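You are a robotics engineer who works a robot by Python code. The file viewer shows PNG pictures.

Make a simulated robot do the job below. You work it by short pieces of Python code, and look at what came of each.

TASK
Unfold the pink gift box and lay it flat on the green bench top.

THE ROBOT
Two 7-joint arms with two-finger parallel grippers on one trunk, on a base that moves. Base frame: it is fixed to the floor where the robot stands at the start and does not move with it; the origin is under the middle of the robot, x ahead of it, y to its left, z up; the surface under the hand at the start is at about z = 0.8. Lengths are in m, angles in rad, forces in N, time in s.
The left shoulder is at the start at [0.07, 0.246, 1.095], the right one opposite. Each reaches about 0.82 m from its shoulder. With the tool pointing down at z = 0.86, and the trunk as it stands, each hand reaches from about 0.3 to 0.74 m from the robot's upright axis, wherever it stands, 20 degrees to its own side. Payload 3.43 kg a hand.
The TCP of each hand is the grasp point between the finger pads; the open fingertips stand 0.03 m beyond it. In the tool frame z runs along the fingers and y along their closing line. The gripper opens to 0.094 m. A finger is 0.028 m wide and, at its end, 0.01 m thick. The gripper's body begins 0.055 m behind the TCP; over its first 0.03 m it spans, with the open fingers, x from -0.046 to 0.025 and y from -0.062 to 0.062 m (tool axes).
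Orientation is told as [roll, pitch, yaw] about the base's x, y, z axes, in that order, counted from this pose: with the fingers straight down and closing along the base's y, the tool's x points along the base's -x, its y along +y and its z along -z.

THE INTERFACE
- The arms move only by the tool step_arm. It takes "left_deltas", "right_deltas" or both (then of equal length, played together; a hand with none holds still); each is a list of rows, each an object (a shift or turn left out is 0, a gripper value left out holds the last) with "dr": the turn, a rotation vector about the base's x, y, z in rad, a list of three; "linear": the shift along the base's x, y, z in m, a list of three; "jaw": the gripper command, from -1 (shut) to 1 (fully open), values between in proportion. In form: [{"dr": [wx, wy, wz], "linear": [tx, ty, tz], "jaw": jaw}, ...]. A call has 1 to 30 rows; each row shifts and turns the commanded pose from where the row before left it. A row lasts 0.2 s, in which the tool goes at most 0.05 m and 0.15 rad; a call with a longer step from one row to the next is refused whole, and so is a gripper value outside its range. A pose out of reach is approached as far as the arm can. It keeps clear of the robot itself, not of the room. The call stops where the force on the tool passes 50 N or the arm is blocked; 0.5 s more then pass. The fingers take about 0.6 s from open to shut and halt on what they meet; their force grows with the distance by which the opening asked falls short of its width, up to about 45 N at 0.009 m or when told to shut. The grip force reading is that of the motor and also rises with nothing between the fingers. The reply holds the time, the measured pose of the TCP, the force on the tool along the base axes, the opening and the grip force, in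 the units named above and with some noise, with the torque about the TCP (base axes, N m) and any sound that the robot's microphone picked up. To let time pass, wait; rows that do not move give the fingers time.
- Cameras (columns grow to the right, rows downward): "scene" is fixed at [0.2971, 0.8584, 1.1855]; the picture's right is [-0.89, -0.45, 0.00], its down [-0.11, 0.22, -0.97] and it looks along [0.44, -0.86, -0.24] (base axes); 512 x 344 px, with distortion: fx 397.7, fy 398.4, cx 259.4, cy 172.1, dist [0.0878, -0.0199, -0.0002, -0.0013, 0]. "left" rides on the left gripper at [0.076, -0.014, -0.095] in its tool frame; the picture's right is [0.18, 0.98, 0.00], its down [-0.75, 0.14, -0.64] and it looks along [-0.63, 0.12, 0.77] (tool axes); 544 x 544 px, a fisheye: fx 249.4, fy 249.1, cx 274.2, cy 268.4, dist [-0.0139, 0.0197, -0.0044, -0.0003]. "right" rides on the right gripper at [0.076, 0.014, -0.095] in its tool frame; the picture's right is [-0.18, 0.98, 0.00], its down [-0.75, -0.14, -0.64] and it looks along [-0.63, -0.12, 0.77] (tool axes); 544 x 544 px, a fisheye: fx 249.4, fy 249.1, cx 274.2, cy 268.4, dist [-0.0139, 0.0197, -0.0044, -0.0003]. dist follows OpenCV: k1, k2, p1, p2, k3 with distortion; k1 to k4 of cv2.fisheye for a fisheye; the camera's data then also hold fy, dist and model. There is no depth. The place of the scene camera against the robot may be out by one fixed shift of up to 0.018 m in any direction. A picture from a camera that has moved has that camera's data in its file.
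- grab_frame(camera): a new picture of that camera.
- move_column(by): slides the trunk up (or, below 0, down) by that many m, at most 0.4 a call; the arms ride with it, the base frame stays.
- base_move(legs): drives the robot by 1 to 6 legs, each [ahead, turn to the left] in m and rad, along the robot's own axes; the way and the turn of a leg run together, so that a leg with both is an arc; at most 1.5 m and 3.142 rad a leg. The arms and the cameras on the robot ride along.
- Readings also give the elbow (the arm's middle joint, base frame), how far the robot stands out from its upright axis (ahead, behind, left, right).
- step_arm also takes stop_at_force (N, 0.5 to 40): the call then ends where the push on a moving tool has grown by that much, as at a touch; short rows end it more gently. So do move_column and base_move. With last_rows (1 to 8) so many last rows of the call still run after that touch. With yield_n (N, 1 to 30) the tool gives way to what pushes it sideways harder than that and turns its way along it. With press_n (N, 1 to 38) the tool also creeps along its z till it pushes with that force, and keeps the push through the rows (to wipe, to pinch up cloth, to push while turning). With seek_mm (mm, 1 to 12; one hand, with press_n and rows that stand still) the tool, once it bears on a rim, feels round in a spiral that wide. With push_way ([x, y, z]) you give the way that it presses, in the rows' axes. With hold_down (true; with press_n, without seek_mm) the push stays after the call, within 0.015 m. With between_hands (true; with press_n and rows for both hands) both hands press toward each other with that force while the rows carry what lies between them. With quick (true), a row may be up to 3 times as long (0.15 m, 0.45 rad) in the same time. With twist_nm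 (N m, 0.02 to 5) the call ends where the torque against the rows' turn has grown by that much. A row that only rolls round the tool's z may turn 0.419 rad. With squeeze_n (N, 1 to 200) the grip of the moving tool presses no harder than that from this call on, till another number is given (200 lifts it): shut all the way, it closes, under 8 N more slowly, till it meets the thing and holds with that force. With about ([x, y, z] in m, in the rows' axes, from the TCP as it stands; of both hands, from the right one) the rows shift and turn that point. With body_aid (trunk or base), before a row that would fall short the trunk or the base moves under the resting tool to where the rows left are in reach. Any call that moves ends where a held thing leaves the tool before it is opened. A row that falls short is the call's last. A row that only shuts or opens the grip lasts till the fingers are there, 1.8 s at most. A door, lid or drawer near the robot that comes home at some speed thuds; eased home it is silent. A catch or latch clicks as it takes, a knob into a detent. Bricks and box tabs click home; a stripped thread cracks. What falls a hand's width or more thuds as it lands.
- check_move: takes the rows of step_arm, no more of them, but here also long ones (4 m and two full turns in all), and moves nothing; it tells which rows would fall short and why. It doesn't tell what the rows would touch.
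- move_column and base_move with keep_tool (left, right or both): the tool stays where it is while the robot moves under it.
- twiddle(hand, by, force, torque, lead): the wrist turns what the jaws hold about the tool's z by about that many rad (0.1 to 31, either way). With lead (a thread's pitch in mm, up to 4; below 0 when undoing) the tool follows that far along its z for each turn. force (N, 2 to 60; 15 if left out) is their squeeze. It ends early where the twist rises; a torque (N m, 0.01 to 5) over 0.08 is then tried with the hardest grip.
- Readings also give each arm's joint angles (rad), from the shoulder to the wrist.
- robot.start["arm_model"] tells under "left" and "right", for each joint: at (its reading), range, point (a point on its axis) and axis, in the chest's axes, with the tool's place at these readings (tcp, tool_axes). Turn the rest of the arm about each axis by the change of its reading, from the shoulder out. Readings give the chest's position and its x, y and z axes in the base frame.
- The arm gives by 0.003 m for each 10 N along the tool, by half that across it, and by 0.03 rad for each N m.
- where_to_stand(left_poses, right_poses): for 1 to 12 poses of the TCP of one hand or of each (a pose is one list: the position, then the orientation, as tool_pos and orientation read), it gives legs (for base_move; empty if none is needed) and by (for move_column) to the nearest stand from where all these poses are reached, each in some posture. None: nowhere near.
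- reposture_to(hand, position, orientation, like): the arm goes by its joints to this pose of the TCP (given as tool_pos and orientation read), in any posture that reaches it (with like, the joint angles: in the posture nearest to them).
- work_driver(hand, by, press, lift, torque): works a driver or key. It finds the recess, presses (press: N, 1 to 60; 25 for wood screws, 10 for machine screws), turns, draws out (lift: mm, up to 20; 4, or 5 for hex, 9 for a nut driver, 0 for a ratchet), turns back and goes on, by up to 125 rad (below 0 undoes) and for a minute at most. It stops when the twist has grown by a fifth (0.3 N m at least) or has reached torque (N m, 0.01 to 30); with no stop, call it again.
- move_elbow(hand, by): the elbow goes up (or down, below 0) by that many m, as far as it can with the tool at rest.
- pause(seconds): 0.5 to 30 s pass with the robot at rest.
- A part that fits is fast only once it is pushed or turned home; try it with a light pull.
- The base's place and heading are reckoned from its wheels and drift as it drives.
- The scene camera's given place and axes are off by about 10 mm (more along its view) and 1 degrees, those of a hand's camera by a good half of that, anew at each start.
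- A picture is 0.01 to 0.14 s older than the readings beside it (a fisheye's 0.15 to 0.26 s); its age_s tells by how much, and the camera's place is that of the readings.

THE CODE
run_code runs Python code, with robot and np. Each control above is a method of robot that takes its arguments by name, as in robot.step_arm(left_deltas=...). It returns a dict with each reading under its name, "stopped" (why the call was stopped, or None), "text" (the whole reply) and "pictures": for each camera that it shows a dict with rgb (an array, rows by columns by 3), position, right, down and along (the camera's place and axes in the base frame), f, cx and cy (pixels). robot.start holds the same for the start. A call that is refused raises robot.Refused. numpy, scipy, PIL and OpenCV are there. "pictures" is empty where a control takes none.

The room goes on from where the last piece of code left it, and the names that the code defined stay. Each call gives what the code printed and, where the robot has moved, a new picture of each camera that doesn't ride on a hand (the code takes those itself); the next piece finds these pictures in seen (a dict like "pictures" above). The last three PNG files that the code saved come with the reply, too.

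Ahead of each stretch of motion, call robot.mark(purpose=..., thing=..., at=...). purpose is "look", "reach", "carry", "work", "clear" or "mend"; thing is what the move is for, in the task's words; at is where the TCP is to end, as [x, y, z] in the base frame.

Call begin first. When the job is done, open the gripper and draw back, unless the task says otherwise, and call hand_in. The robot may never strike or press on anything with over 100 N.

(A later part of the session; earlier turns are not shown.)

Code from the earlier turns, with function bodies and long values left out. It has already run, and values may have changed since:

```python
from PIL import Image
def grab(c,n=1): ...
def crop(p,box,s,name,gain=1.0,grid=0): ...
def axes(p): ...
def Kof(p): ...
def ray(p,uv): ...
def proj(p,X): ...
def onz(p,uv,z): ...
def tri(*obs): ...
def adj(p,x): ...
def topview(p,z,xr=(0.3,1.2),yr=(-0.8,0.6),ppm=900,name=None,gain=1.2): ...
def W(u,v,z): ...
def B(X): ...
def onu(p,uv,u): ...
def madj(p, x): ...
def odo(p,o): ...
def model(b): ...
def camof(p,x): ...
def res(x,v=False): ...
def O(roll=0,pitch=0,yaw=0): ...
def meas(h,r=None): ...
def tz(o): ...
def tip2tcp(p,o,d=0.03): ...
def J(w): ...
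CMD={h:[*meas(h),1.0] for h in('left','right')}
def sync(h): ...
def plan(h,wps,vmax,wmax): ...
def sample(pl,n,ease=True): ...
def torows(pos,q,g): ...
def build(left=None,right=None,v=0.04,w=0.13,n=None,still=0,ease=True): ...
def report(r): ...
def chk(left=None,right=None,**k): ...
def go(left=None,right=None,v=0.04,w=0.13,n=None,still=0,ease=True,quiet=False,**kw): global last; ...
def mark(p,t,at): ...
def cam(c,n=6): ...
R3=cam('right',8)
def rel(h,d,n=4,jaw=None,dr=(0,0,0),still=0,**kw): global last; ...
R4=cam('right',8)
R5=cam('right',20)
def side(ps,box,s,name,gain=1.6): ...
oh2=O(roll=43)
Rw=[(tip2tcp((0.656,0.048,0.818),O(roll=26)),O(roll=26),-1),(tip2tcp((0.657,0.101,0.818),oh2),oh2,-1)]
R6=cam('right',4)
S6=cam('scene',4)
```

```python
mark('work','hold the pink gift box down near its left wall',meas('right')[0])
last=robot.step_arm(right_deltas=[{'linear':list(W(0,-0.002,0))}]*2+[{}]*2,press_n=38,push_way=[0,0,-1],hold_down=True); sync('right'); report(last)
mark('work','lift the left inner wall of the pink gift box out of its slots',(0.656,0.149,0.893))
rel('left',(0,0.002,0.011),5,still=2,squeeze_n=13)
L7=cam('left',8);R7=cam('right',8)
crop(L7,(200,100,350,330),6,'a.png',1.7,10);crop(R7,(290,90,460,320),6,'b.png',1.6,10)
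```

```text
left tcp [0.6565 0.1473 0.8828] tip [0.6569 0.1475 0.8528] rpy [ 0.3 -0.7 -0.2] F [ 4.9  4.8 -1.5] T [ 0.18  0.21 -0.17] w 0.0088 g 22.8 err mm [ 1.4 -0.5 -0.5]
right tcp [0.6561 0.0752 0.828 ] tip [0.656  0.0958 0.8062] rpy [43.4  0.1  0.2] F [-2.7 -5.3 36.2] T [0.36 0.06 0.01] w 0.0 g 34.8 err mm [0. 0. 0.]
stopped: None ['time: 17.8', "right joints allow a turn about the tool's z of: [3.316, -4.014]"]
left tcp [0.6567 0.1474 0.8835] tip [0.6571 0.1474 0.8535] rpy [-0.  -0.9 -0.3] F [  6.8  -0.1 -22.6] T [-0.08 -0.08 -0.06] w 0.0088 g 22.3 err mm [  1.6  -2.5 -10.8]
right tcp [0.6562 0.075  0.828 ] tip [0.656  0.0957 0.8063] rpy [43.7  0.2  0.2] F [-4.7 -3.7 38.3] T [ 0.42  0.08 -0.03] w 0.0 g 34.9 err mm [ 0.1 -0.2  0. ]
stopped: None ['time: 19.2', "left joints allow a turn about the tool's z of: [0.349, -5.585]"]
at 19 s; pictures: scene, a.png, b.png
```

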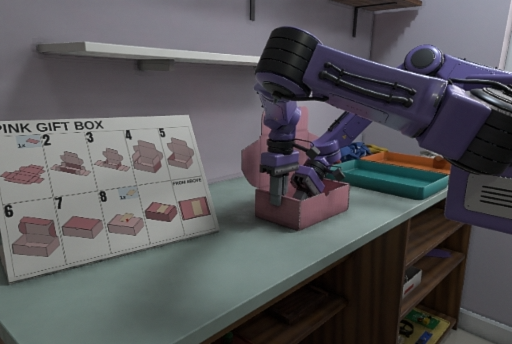

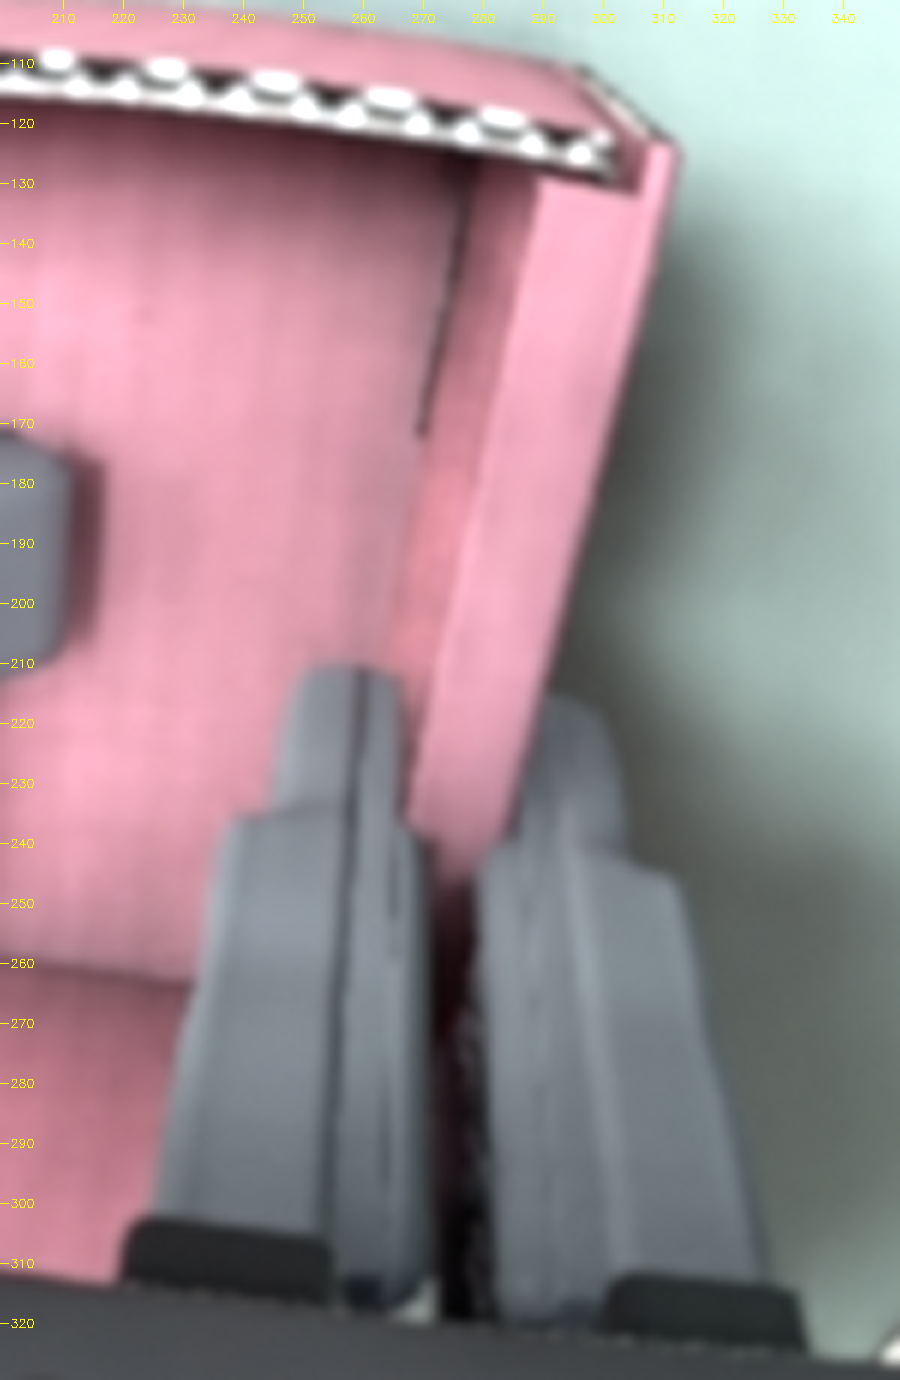

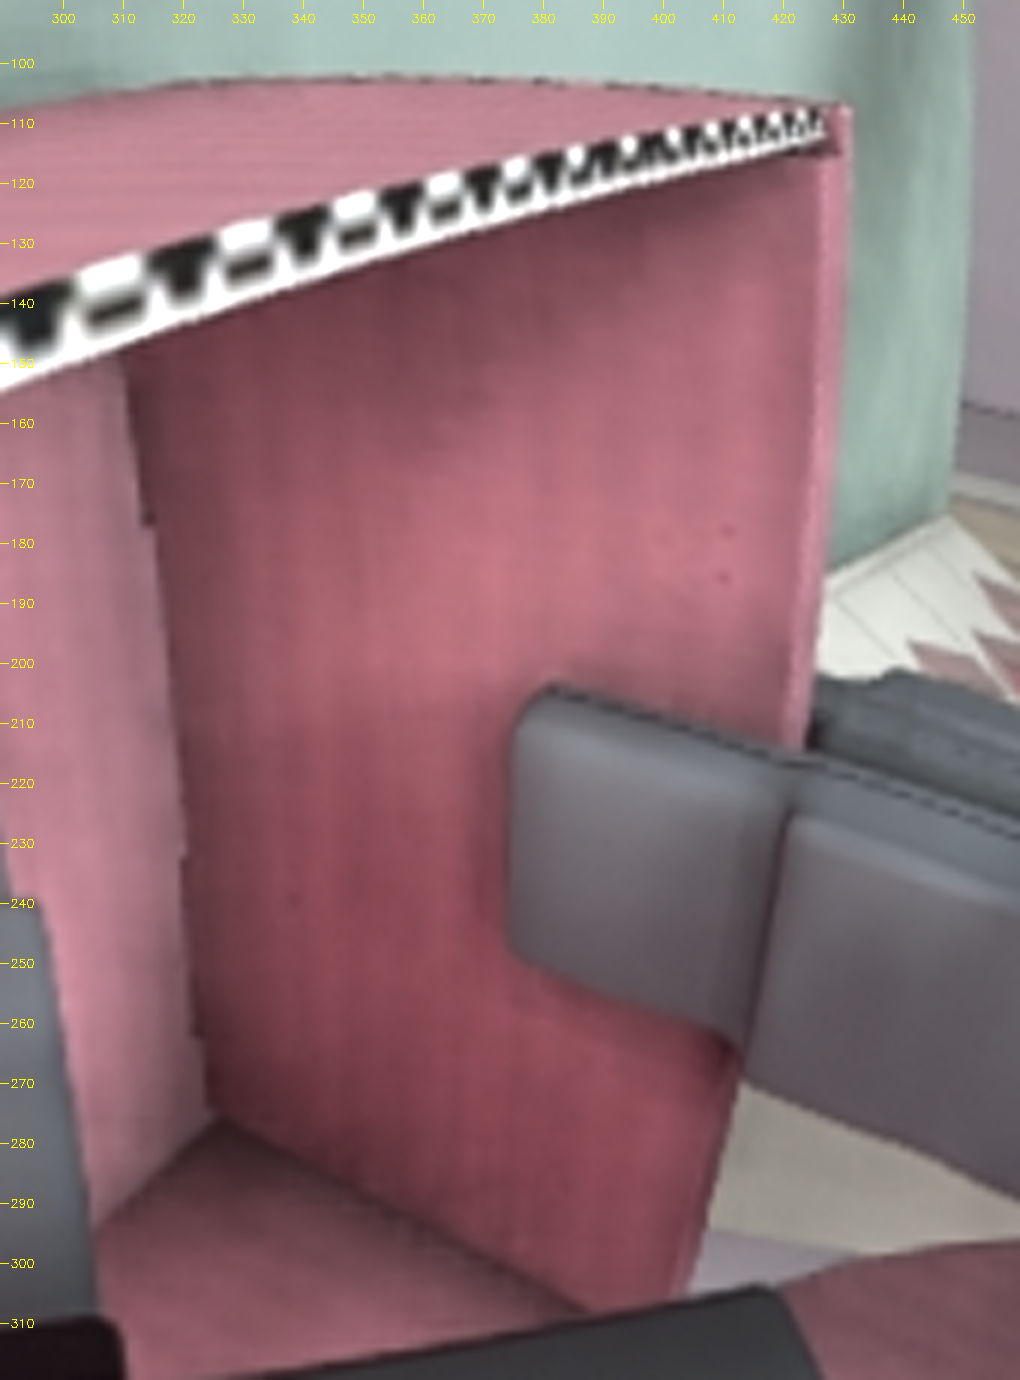

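```python
def rollpose(phi,d=0.021,w=0.009):
    f=np.radians(phi); dd=(d+w*np.sin(f))/np.cos(f); gap=w*np.cos(f)+dd*np.sin(f)
    n=np.array([0,np.cos(f),-np.sin(f)]);t=np.array([0,np.sin(f),np.cos(f)])
    return -n*gap/2+0.03*t
mark('work','roll the left inner wall of the pink gift box up out of its slots',(0.656,0.152,0.885))
rel('left',rollpose(10)-rollpose(0)+np.array([0.001,0,-0.001]),5,dr=(-np.radians(10),0,0),still=2)
L8=cam('left',8);R8=cam('right',8)
crop(L8,(200,100,350,330),6,'a.png',1.7,10);crop(R8,(290,90,460,320),6,'b.png',1.6,10)
```

```text
left tcp [0.6584 0.1506 0.8885] tip [0.6588 0.1456 0.8589] rpy [-9.5 -0.9 -0.2] F [ -1.5  -0.9 -12.9] T [ 0.25  0.03 -0.02] w 0.0116 g 12.7 err mm [ 2.3 -2.7 -5.5]
right tcp [0.6561 0.0751 0.828 ] tip [0.6561 0.0958 0.8063] rpy [43.7 -0.1  0.2] F [-0.7 -3.4 35.2] T [0.38 0.08 0.1 ] w 0.0 g 34.2 err mm [ 0.  -0.1  0. ]
stopped: None ['time: 21.1', "left joints allow a turn about the tool's z of: [0.349, -5.585]"]
at 21 s; pictures: scene, a.png, b.png
```

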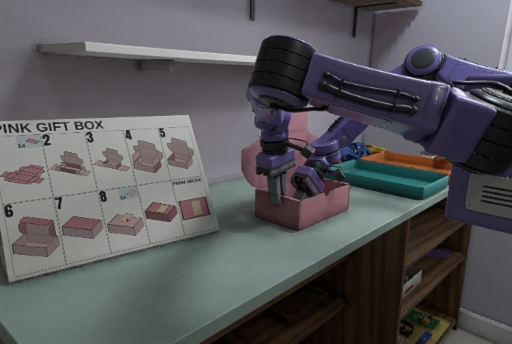

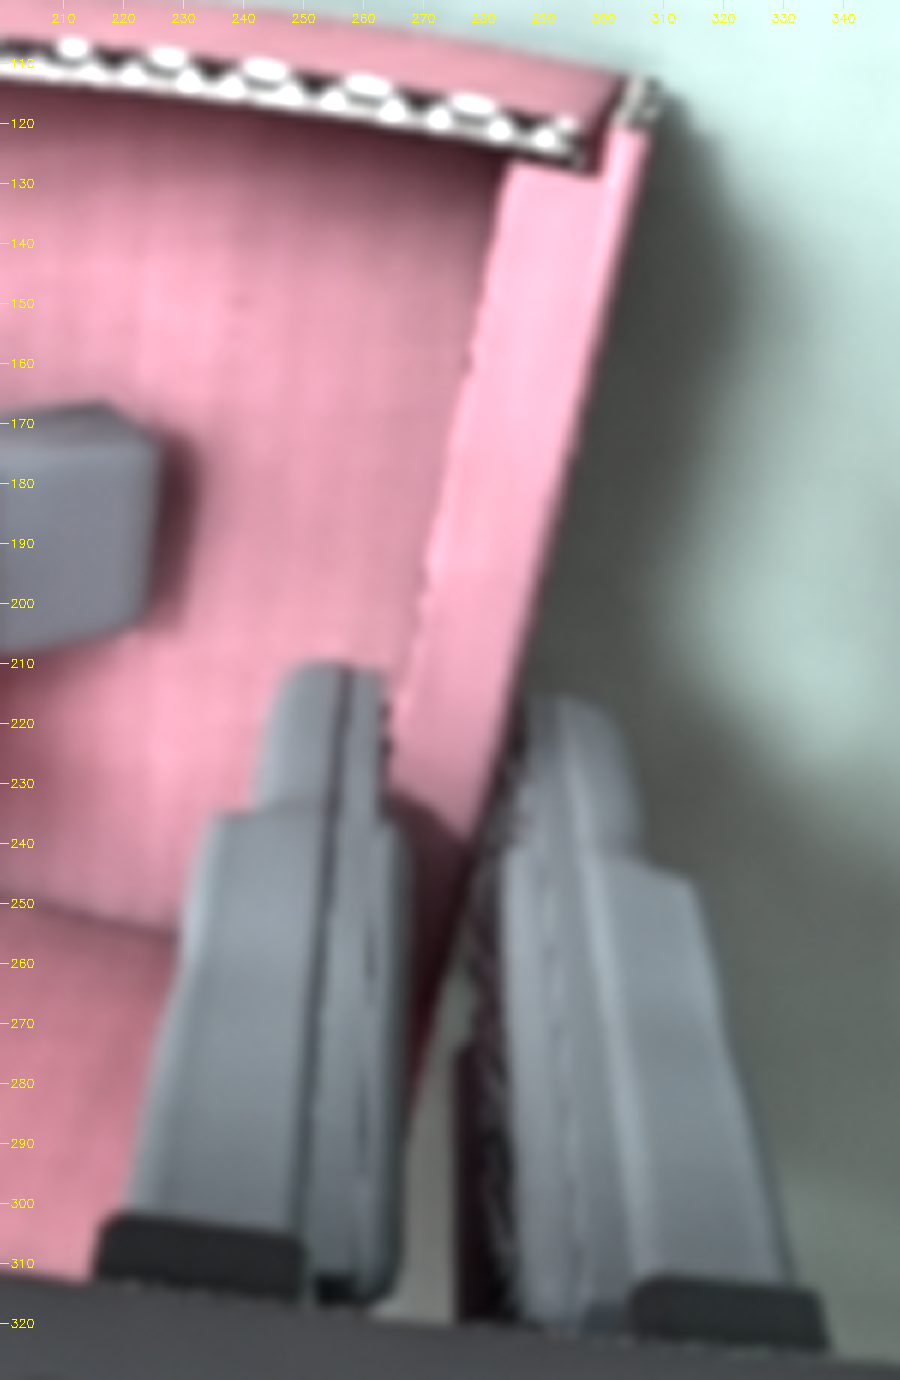

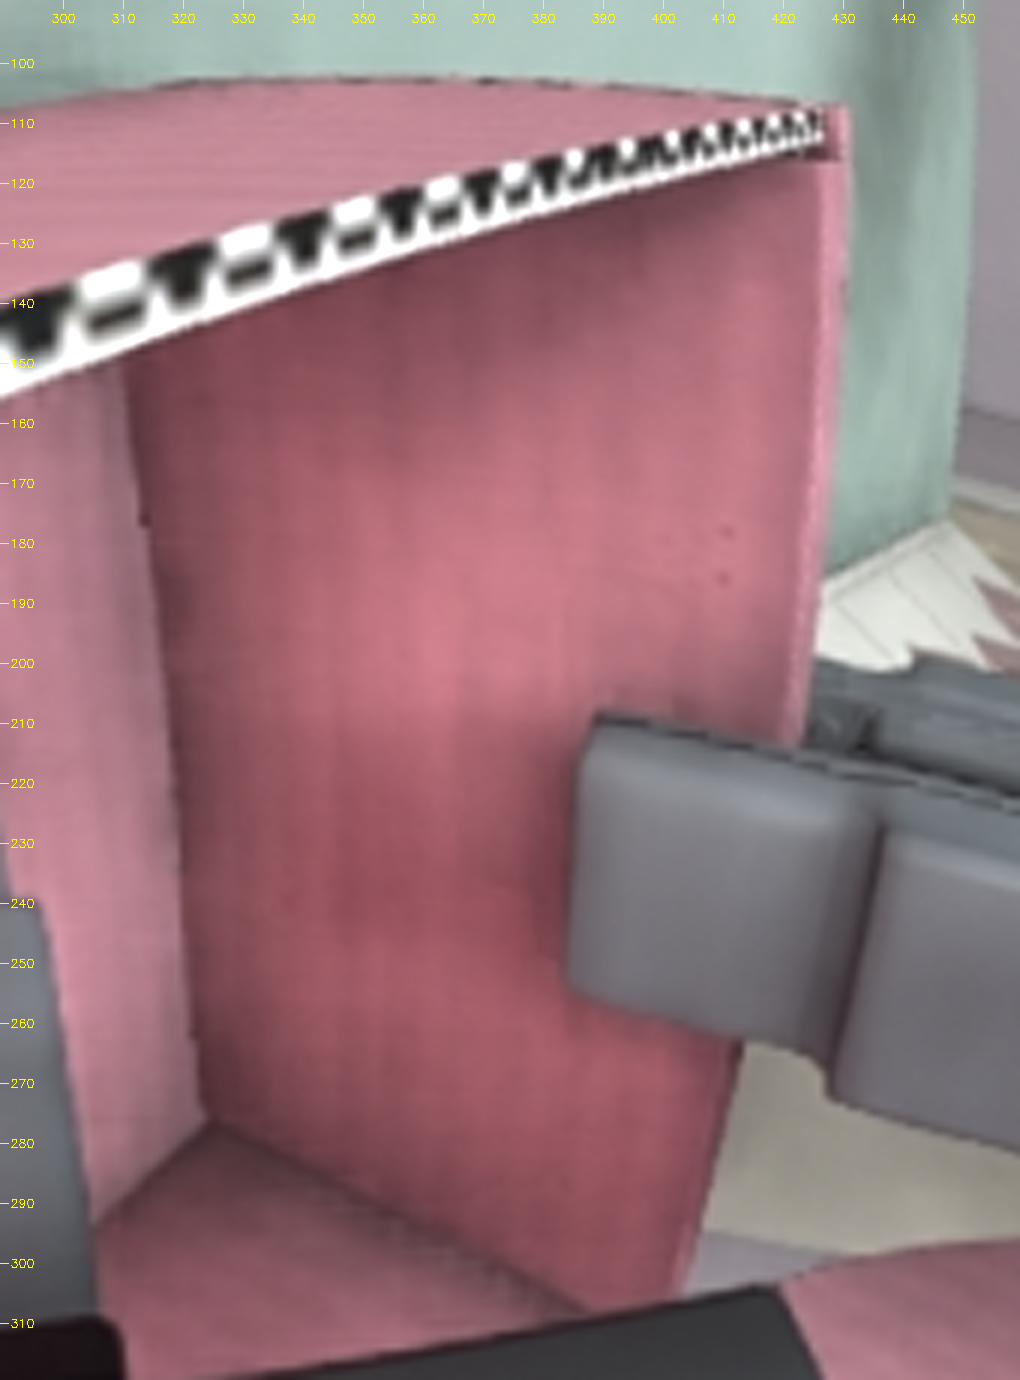

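```python
mark('mend','grip the left side wall of the pink gift box anew after the pads slid',(0.657,0.1485,0.885))
print(CMD['left'])
go([(CMD['left'][0]+np.array([0,-0.001,-0.004]),O(roll=-7,pitch=-0.3),J(0.02)),((0.6575,0.1478,0.8845),O(roll=1.5),J(0.02))],v=0.01,w=0.06,squeeze_n=200)
last=robot.step_arm(left_deltas=[{'jaw':-1}]); CMD['left'][2]=-1; report(last)
L9=cam('left',8);R9=cam('right',8)
crop(L9,(200,100,350,330),6,'a.png',1.7,10);crop(R9,(290,90,460,320),6,'b.png',1.6,10)
```

```text
[array([0.6561, 0.1533, 0.894 ]), Rotation.from_matrix(array([[ 0.9999,  0.0041, -0.013 ],
                            [-0.0019,  0.9855,  0.1697],
                            [ 0.0135, -0.1697,  0.9854]])), -1]
left tcp [0.6585 0.1455 0.8829] tip [0.6585 0.1462 0.8529] rpy [ 1.3 -0.1  0.2] F [0.2 1.3 0.1] T [-0.04  0.01  0.03] w 0.0206 g 0.0 err mm [ 1.  -2.3 -1.6]
right tcp [0.656  0.075  0.8279] tip [0.656  0.0957 0.8062] rpy [43.7 -0.2  0.2] F [ 0.6 -4.1 35.8] T [0.4  0.04 0.06] w 0.0 g 34.3 err mm [-0.1 -0.1 -0.1]
stopped: None ['time: 22.7', "left joints allow a turn about the tool's z of: [0.349, -5.585]"]
left tcp [0.6585 0.146  0.884 ] tip [0.6586 0.1467 0.854 ] rpy [ 1.2 -0.2 -0. ] F [0.3 2.4 1.2] T [-0.26  0.07 -0.16] w 0.0082 g 45.5 err mm [ 1.  -1.8 -0.5]
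right tcp [0.656  0.075  0.8279] tip [0.656  0.0957 0.8062] rpy [43.7 -0.2  0.3] F [-0.4 -4.5 36.7] T [0.42 0.06 0.08] w 0.0 g 34.9 err mm [-0.1 -0.1 -0.1]
stopped: None ['time: 23.2', "left joints allow a turn about the tool's z of: [0.349, -5.585]"]
at 23 s; pictures: scene, a.png, b.png
```

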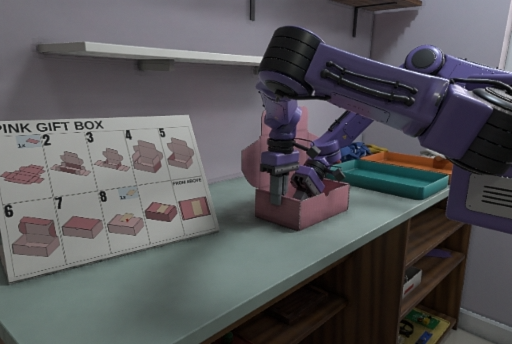

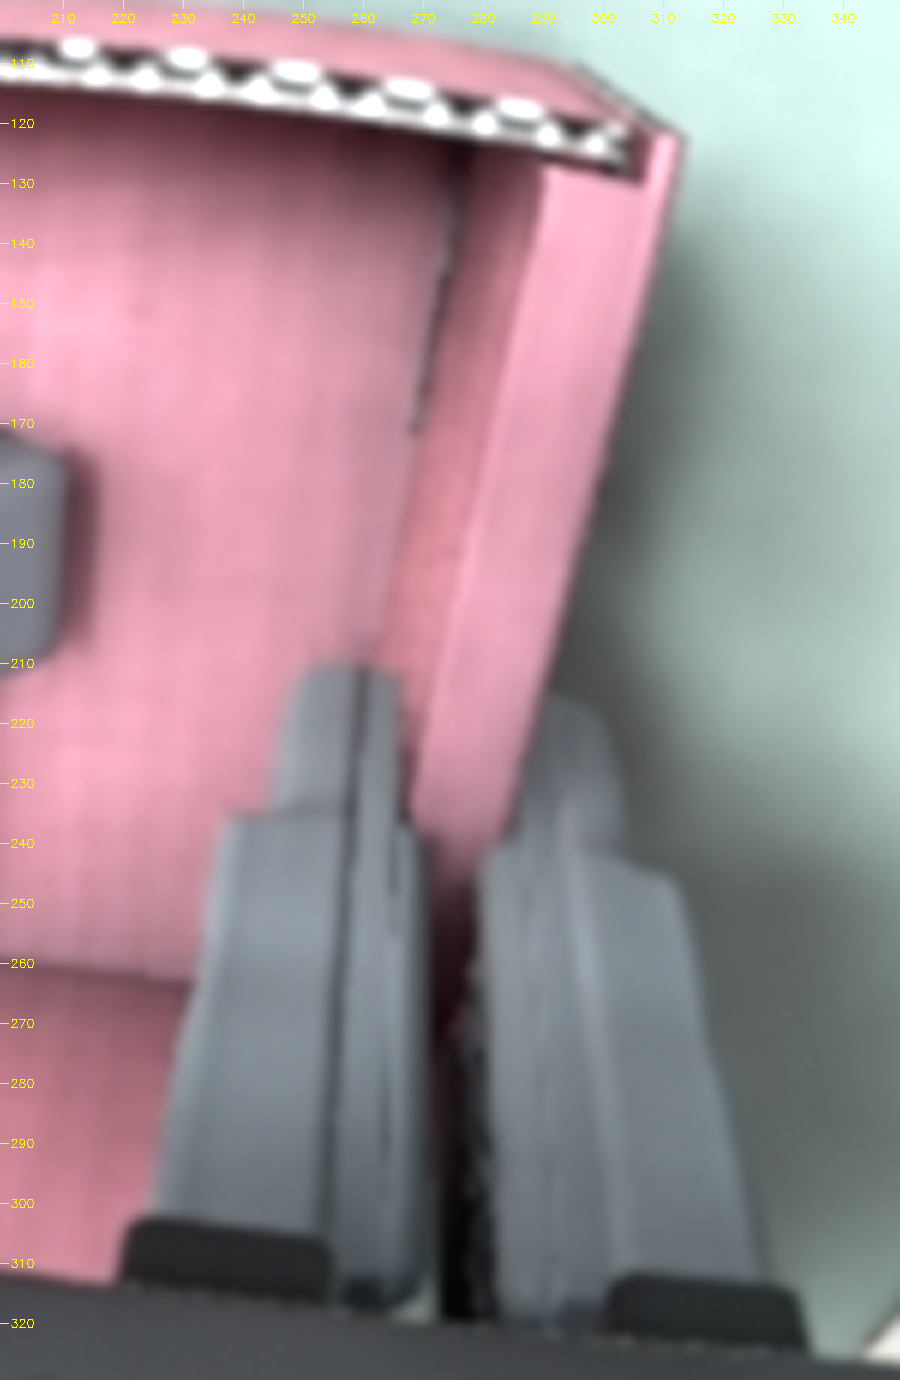

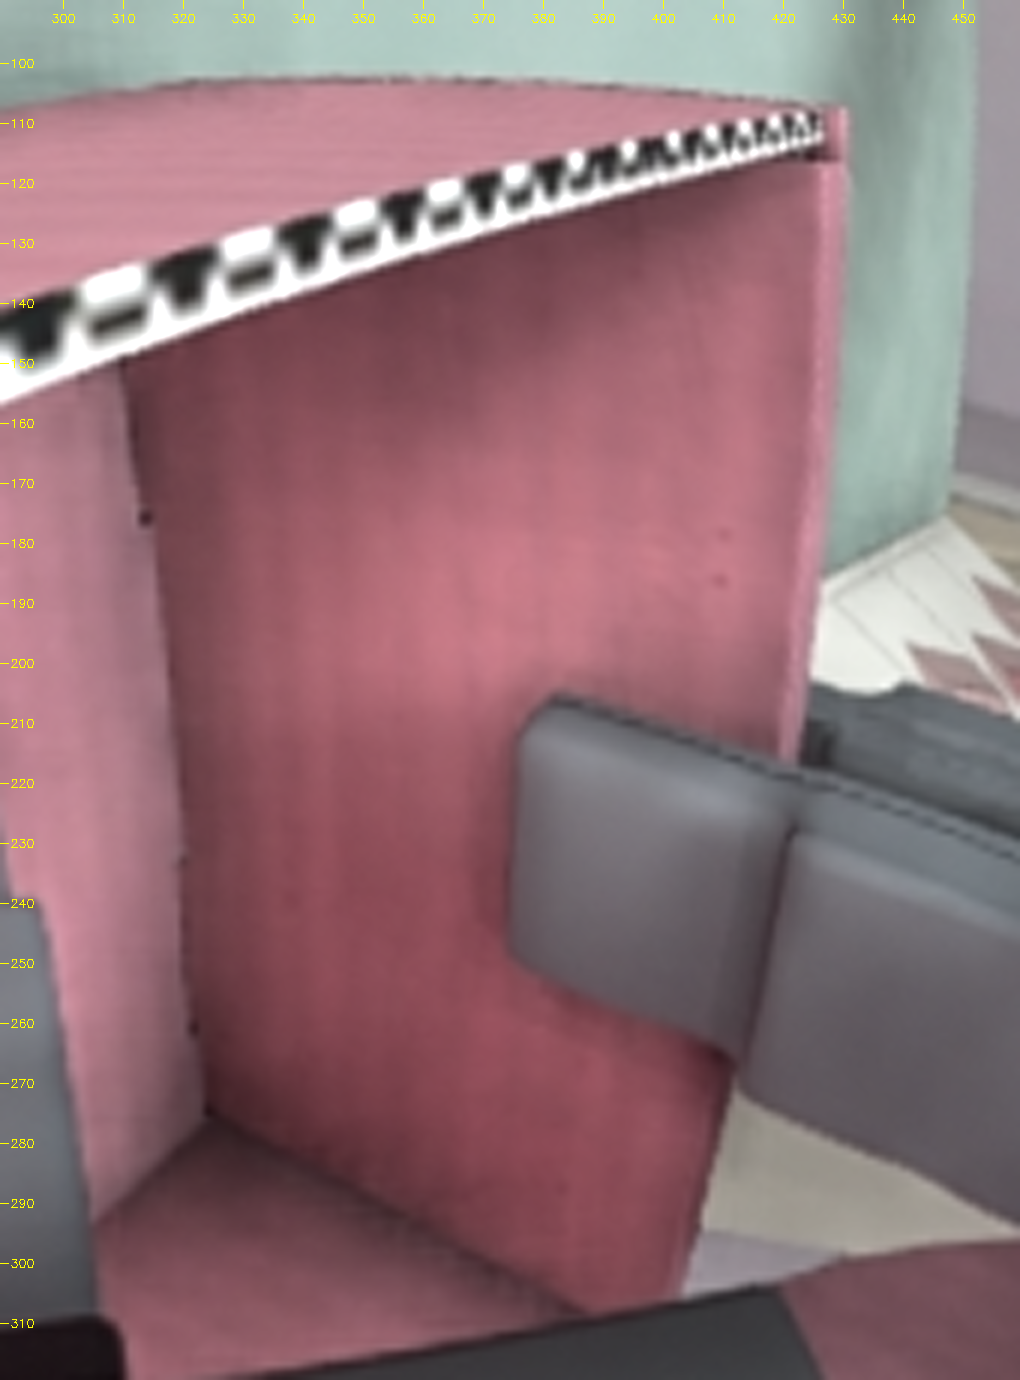

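```python
mark('work','roll the left inner wall of the pink gift box up out of its slots',(0.658,0.152,0.889))
p0=CMD['left'][0].copy()
go([(p0+np.array([0.001,0.0012,0.011]),O(roll=0)),(p0+np.array([0.001,0.002,0.012])+rollpose(9)-rollpose(0),O(roll=-9))],v=0.003,w=0.035,still=2)
L10=cam('left',8);R10=cam('right',8)
crop(L10,(200,100,350,330),6,'a.png',1.7,10);crop(R10,(290,90,460,320),6,'b.png',1.6,10)
```

```text
left tcp [0.6588 0.1491 0.8848] tip [0.6588 0.1455 0.855 ] rpy [-7.  -0.1 -0.4] F [ -2.4   0.6 -30.1] T [ 1.05 -0.14 -0.29] w 0.0106 g 44.6 err mm [  0.3  -3.7 -12.3]
right tcp [0.6571 0.0752 0.8284] tip [0.6571 0.096  0.8067] rpy [43.8  0.1  0. ] F [-2.3 -3.8 38.9] T [ 0.48  0.08 -0.02] w 0.0 g 34.8 err mm [1.  0.1 0.4]
stopped: None ['time: 25.7', "left joints allow a turn about the tool's z of: [0.349, -5.585]"]
at 26 s; pictures: scene, a.png, b.png
```

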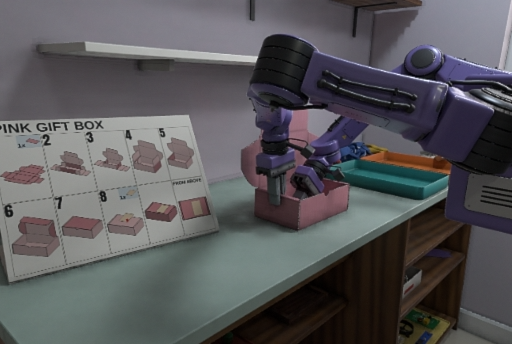

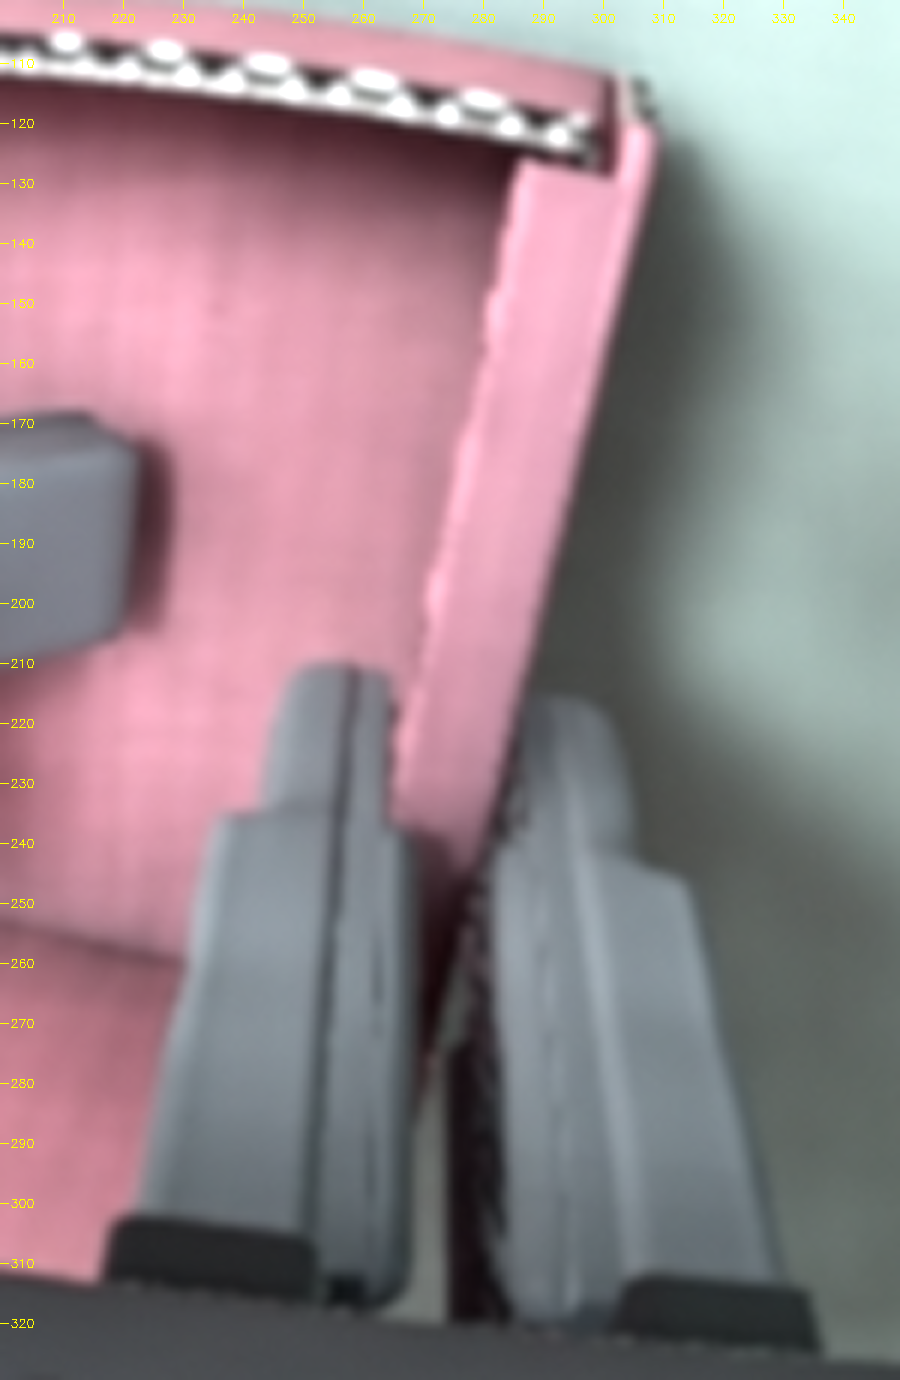

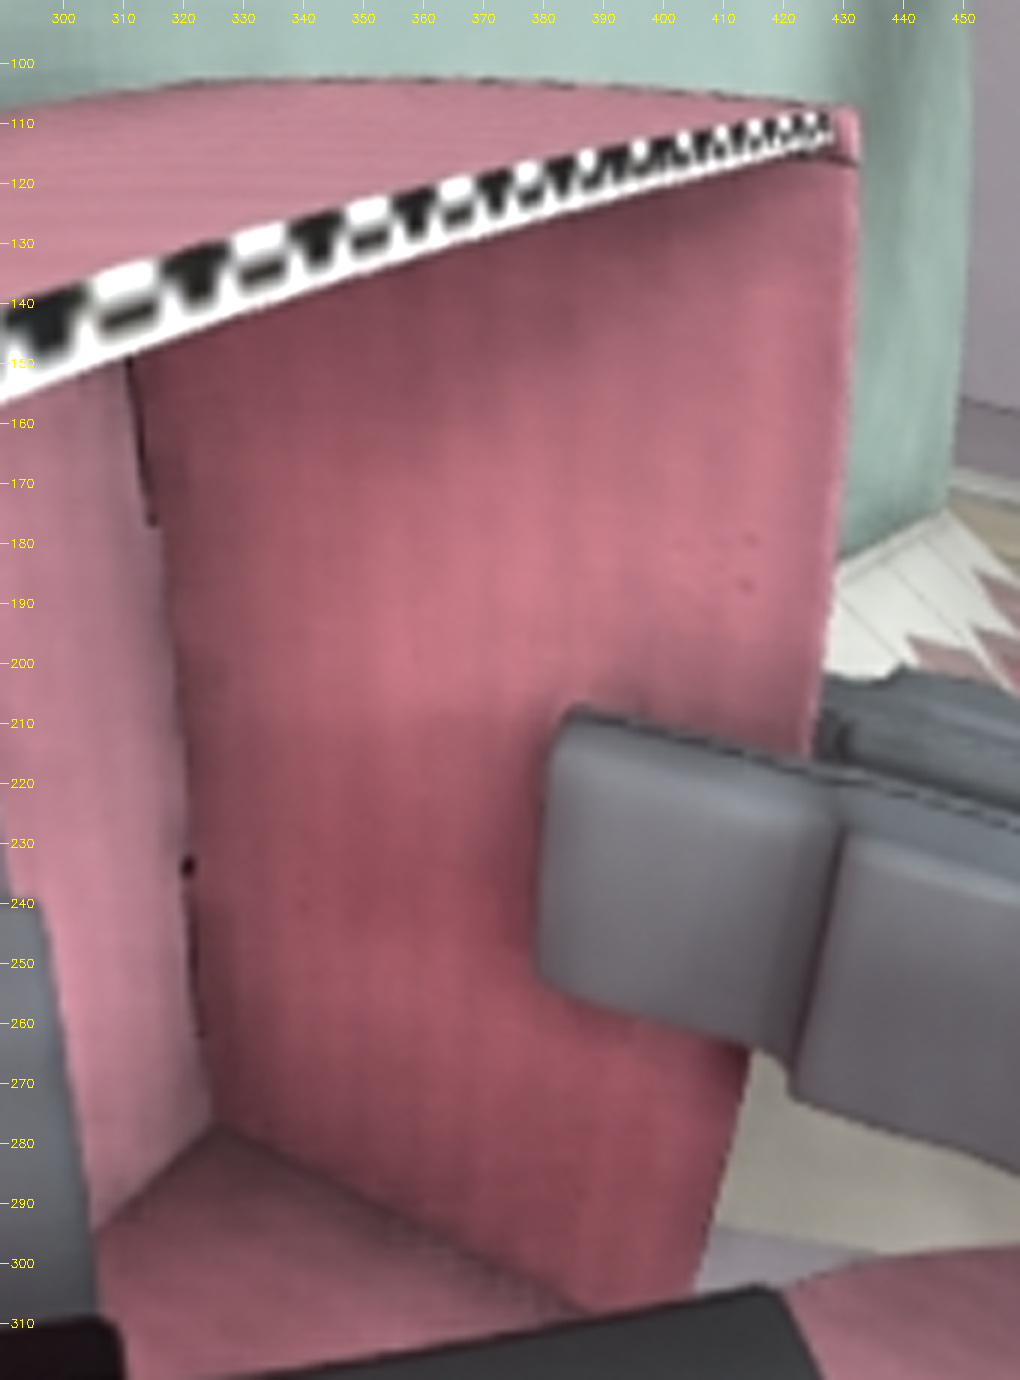

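```python
mark('work','roll the left inner wall of the pink gift box up out of its slots',(0.658,0.153,0.889))
go([(CMD['left'][0]+rollpose(16,d=0.019)-rollpose(7,d=0.019)+np.array([0,0,-0.002]),O(roll=-18))],v=0.003,w=0.035,still=2)
L11=cam('left',8);R11=cam('right',8)
crop(L11,(200,100,350,330),6,'a.png',1.7,10);crop(R11,(290,90,460,320),6,'b.png',1.6,10)
```

```text
left tcp [0.659  0.154  0.8853] tip [0.6591 0.1458 0.8565] rpy [-15.9  -0.3  -0.3] F [ -0.4   3.3 -26.7] T [ 1.04 -0.25 -0.28] w 0.0135 g 44.9 err mm [  0.5  -2.  -10.2]
right tcp [0.6572 0.0753 0.8283] tip [0.6571 0.096  0.8066] rpy [43.8  0.1  0.2] F [-1.2 -4.  39.4] T [ 0.42  0.07 -0.01] w 0.0 g 34.8 err mm [1.1 0.1 0.3]
stopped: None ['time: 27.4', "left joints allow a turn about the tool's z of: [0.175, -5.76]"]
at 28 s; pictures: scene, a.png, b.png
```

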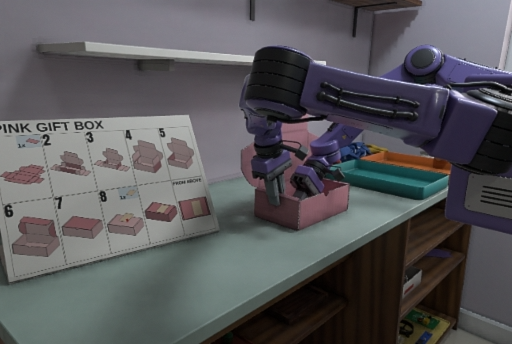

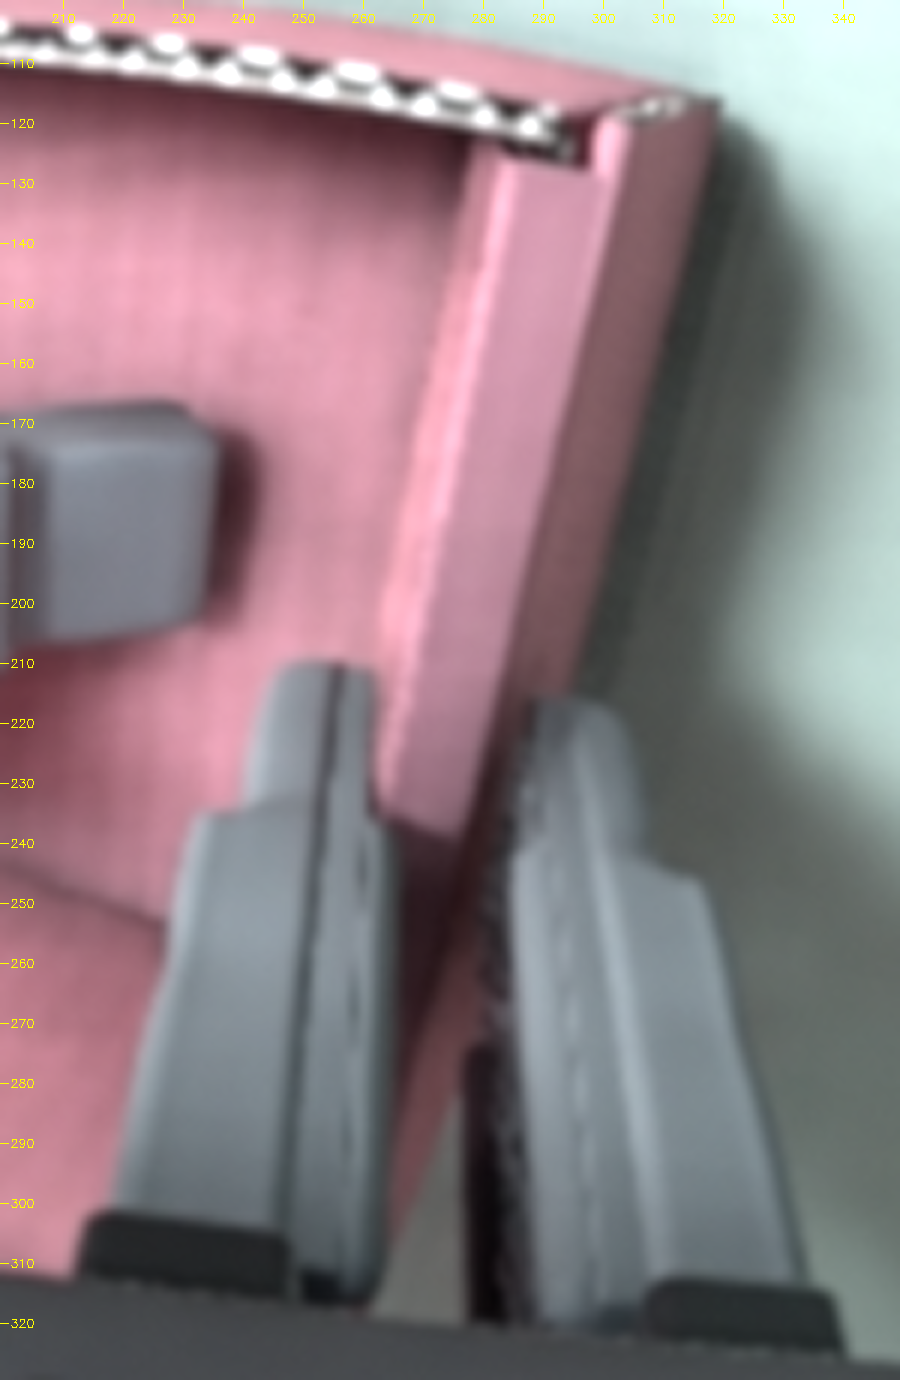

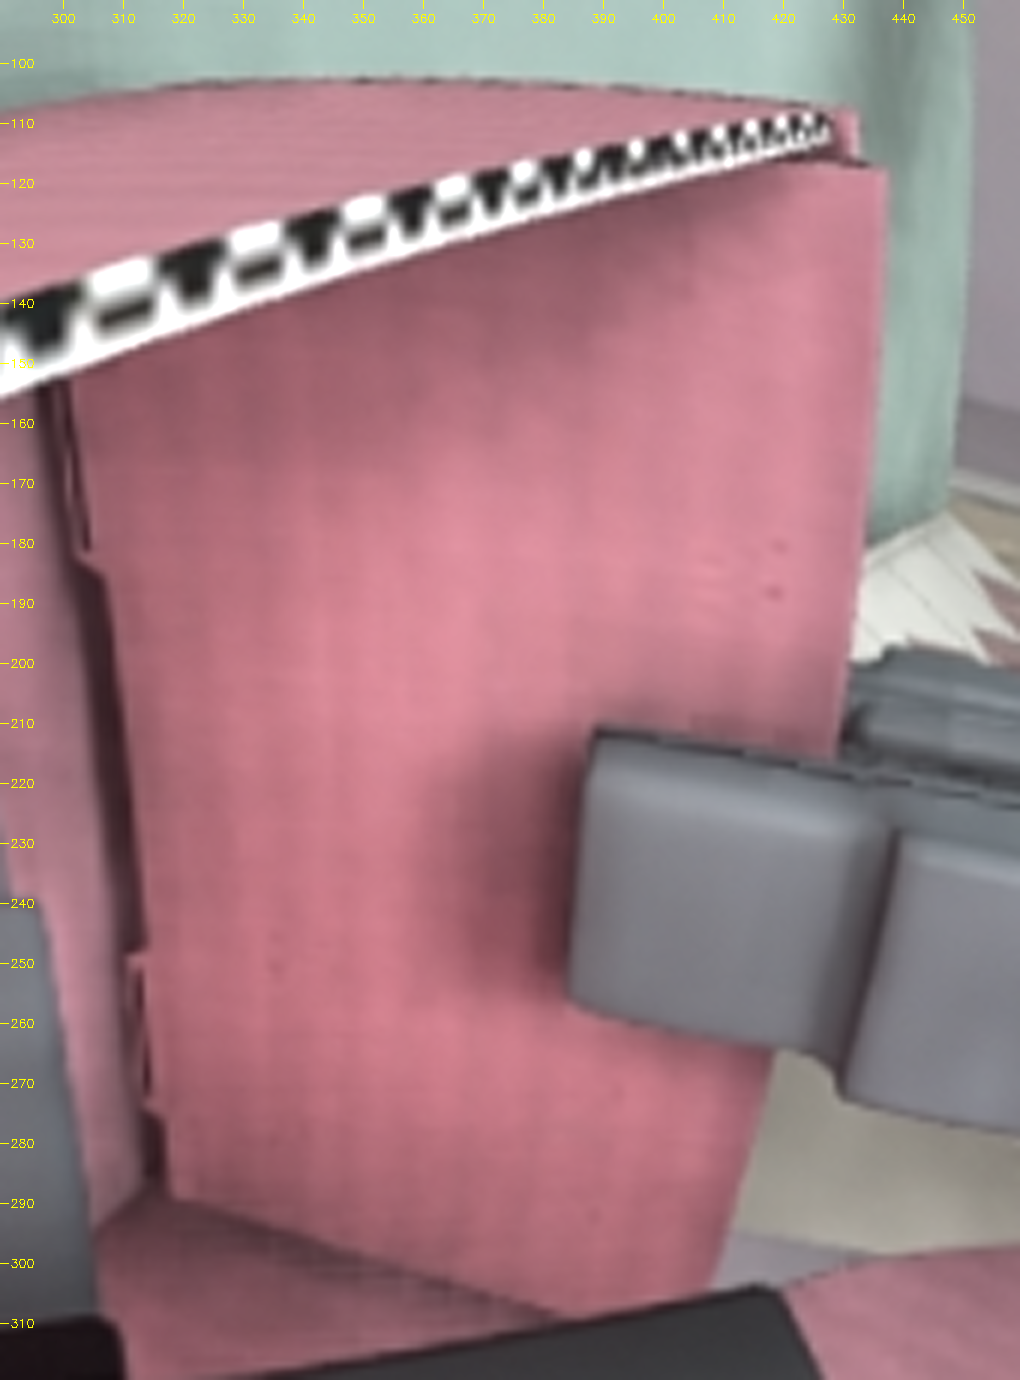

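```python
mark('clear','let the left inner wall of the pink gift box spring inward',(0.658,0.158,0.90))
p0=CMD['left'][0].copy()
go([(p0+np.array([0,-0.001,-0.007]),O(roll=-16),-1),(p0+np.array([0,-0.001,-0.008]),O(roll=-16),J(0.025)),(p0+np.array([0,0.0,0.006]),O(roll=-16),J(0.05))],v=0.005,still=1)
L12=cam('left',8);R12=cam('right',8);S12=cam('scene')
crop(L12,(0,0,544,544),2,'a.png',1.3,50);crop(R12,(0,0,544,544),2,'b.png',1.3,50);crop(S12,(220,90,380,240),7,'c.png',1.7,10)
```

```text
left tcp [0.6611 0.1534 0.8994] tip [0.6611 0.1451 0.8706] rpy [-16.    0.2   0.2] F [-0.  -0.7 -0.3] T [ 0.    0.02 -0.04] w 0.0504 g 0.1 err mm [ 2.6 -2.6 -2.1]
right tcp [0.6571 0.0752 0.8283] tip [0.6572 0.096  0.8067] rpy [43.9 -0.2 -0. ] F [ 2.4 -1.4 37.7] T [0.45 0.05 0.02] w 0.0 g 34.4 err mm [1.  0.1 0.3]
stopped: None ['time: 30.7', "left joints allow a turn about the tool's z of: [0.175, -5.76]"]
at 31 s; pictures: scene, a.png, b.png, c.png
```

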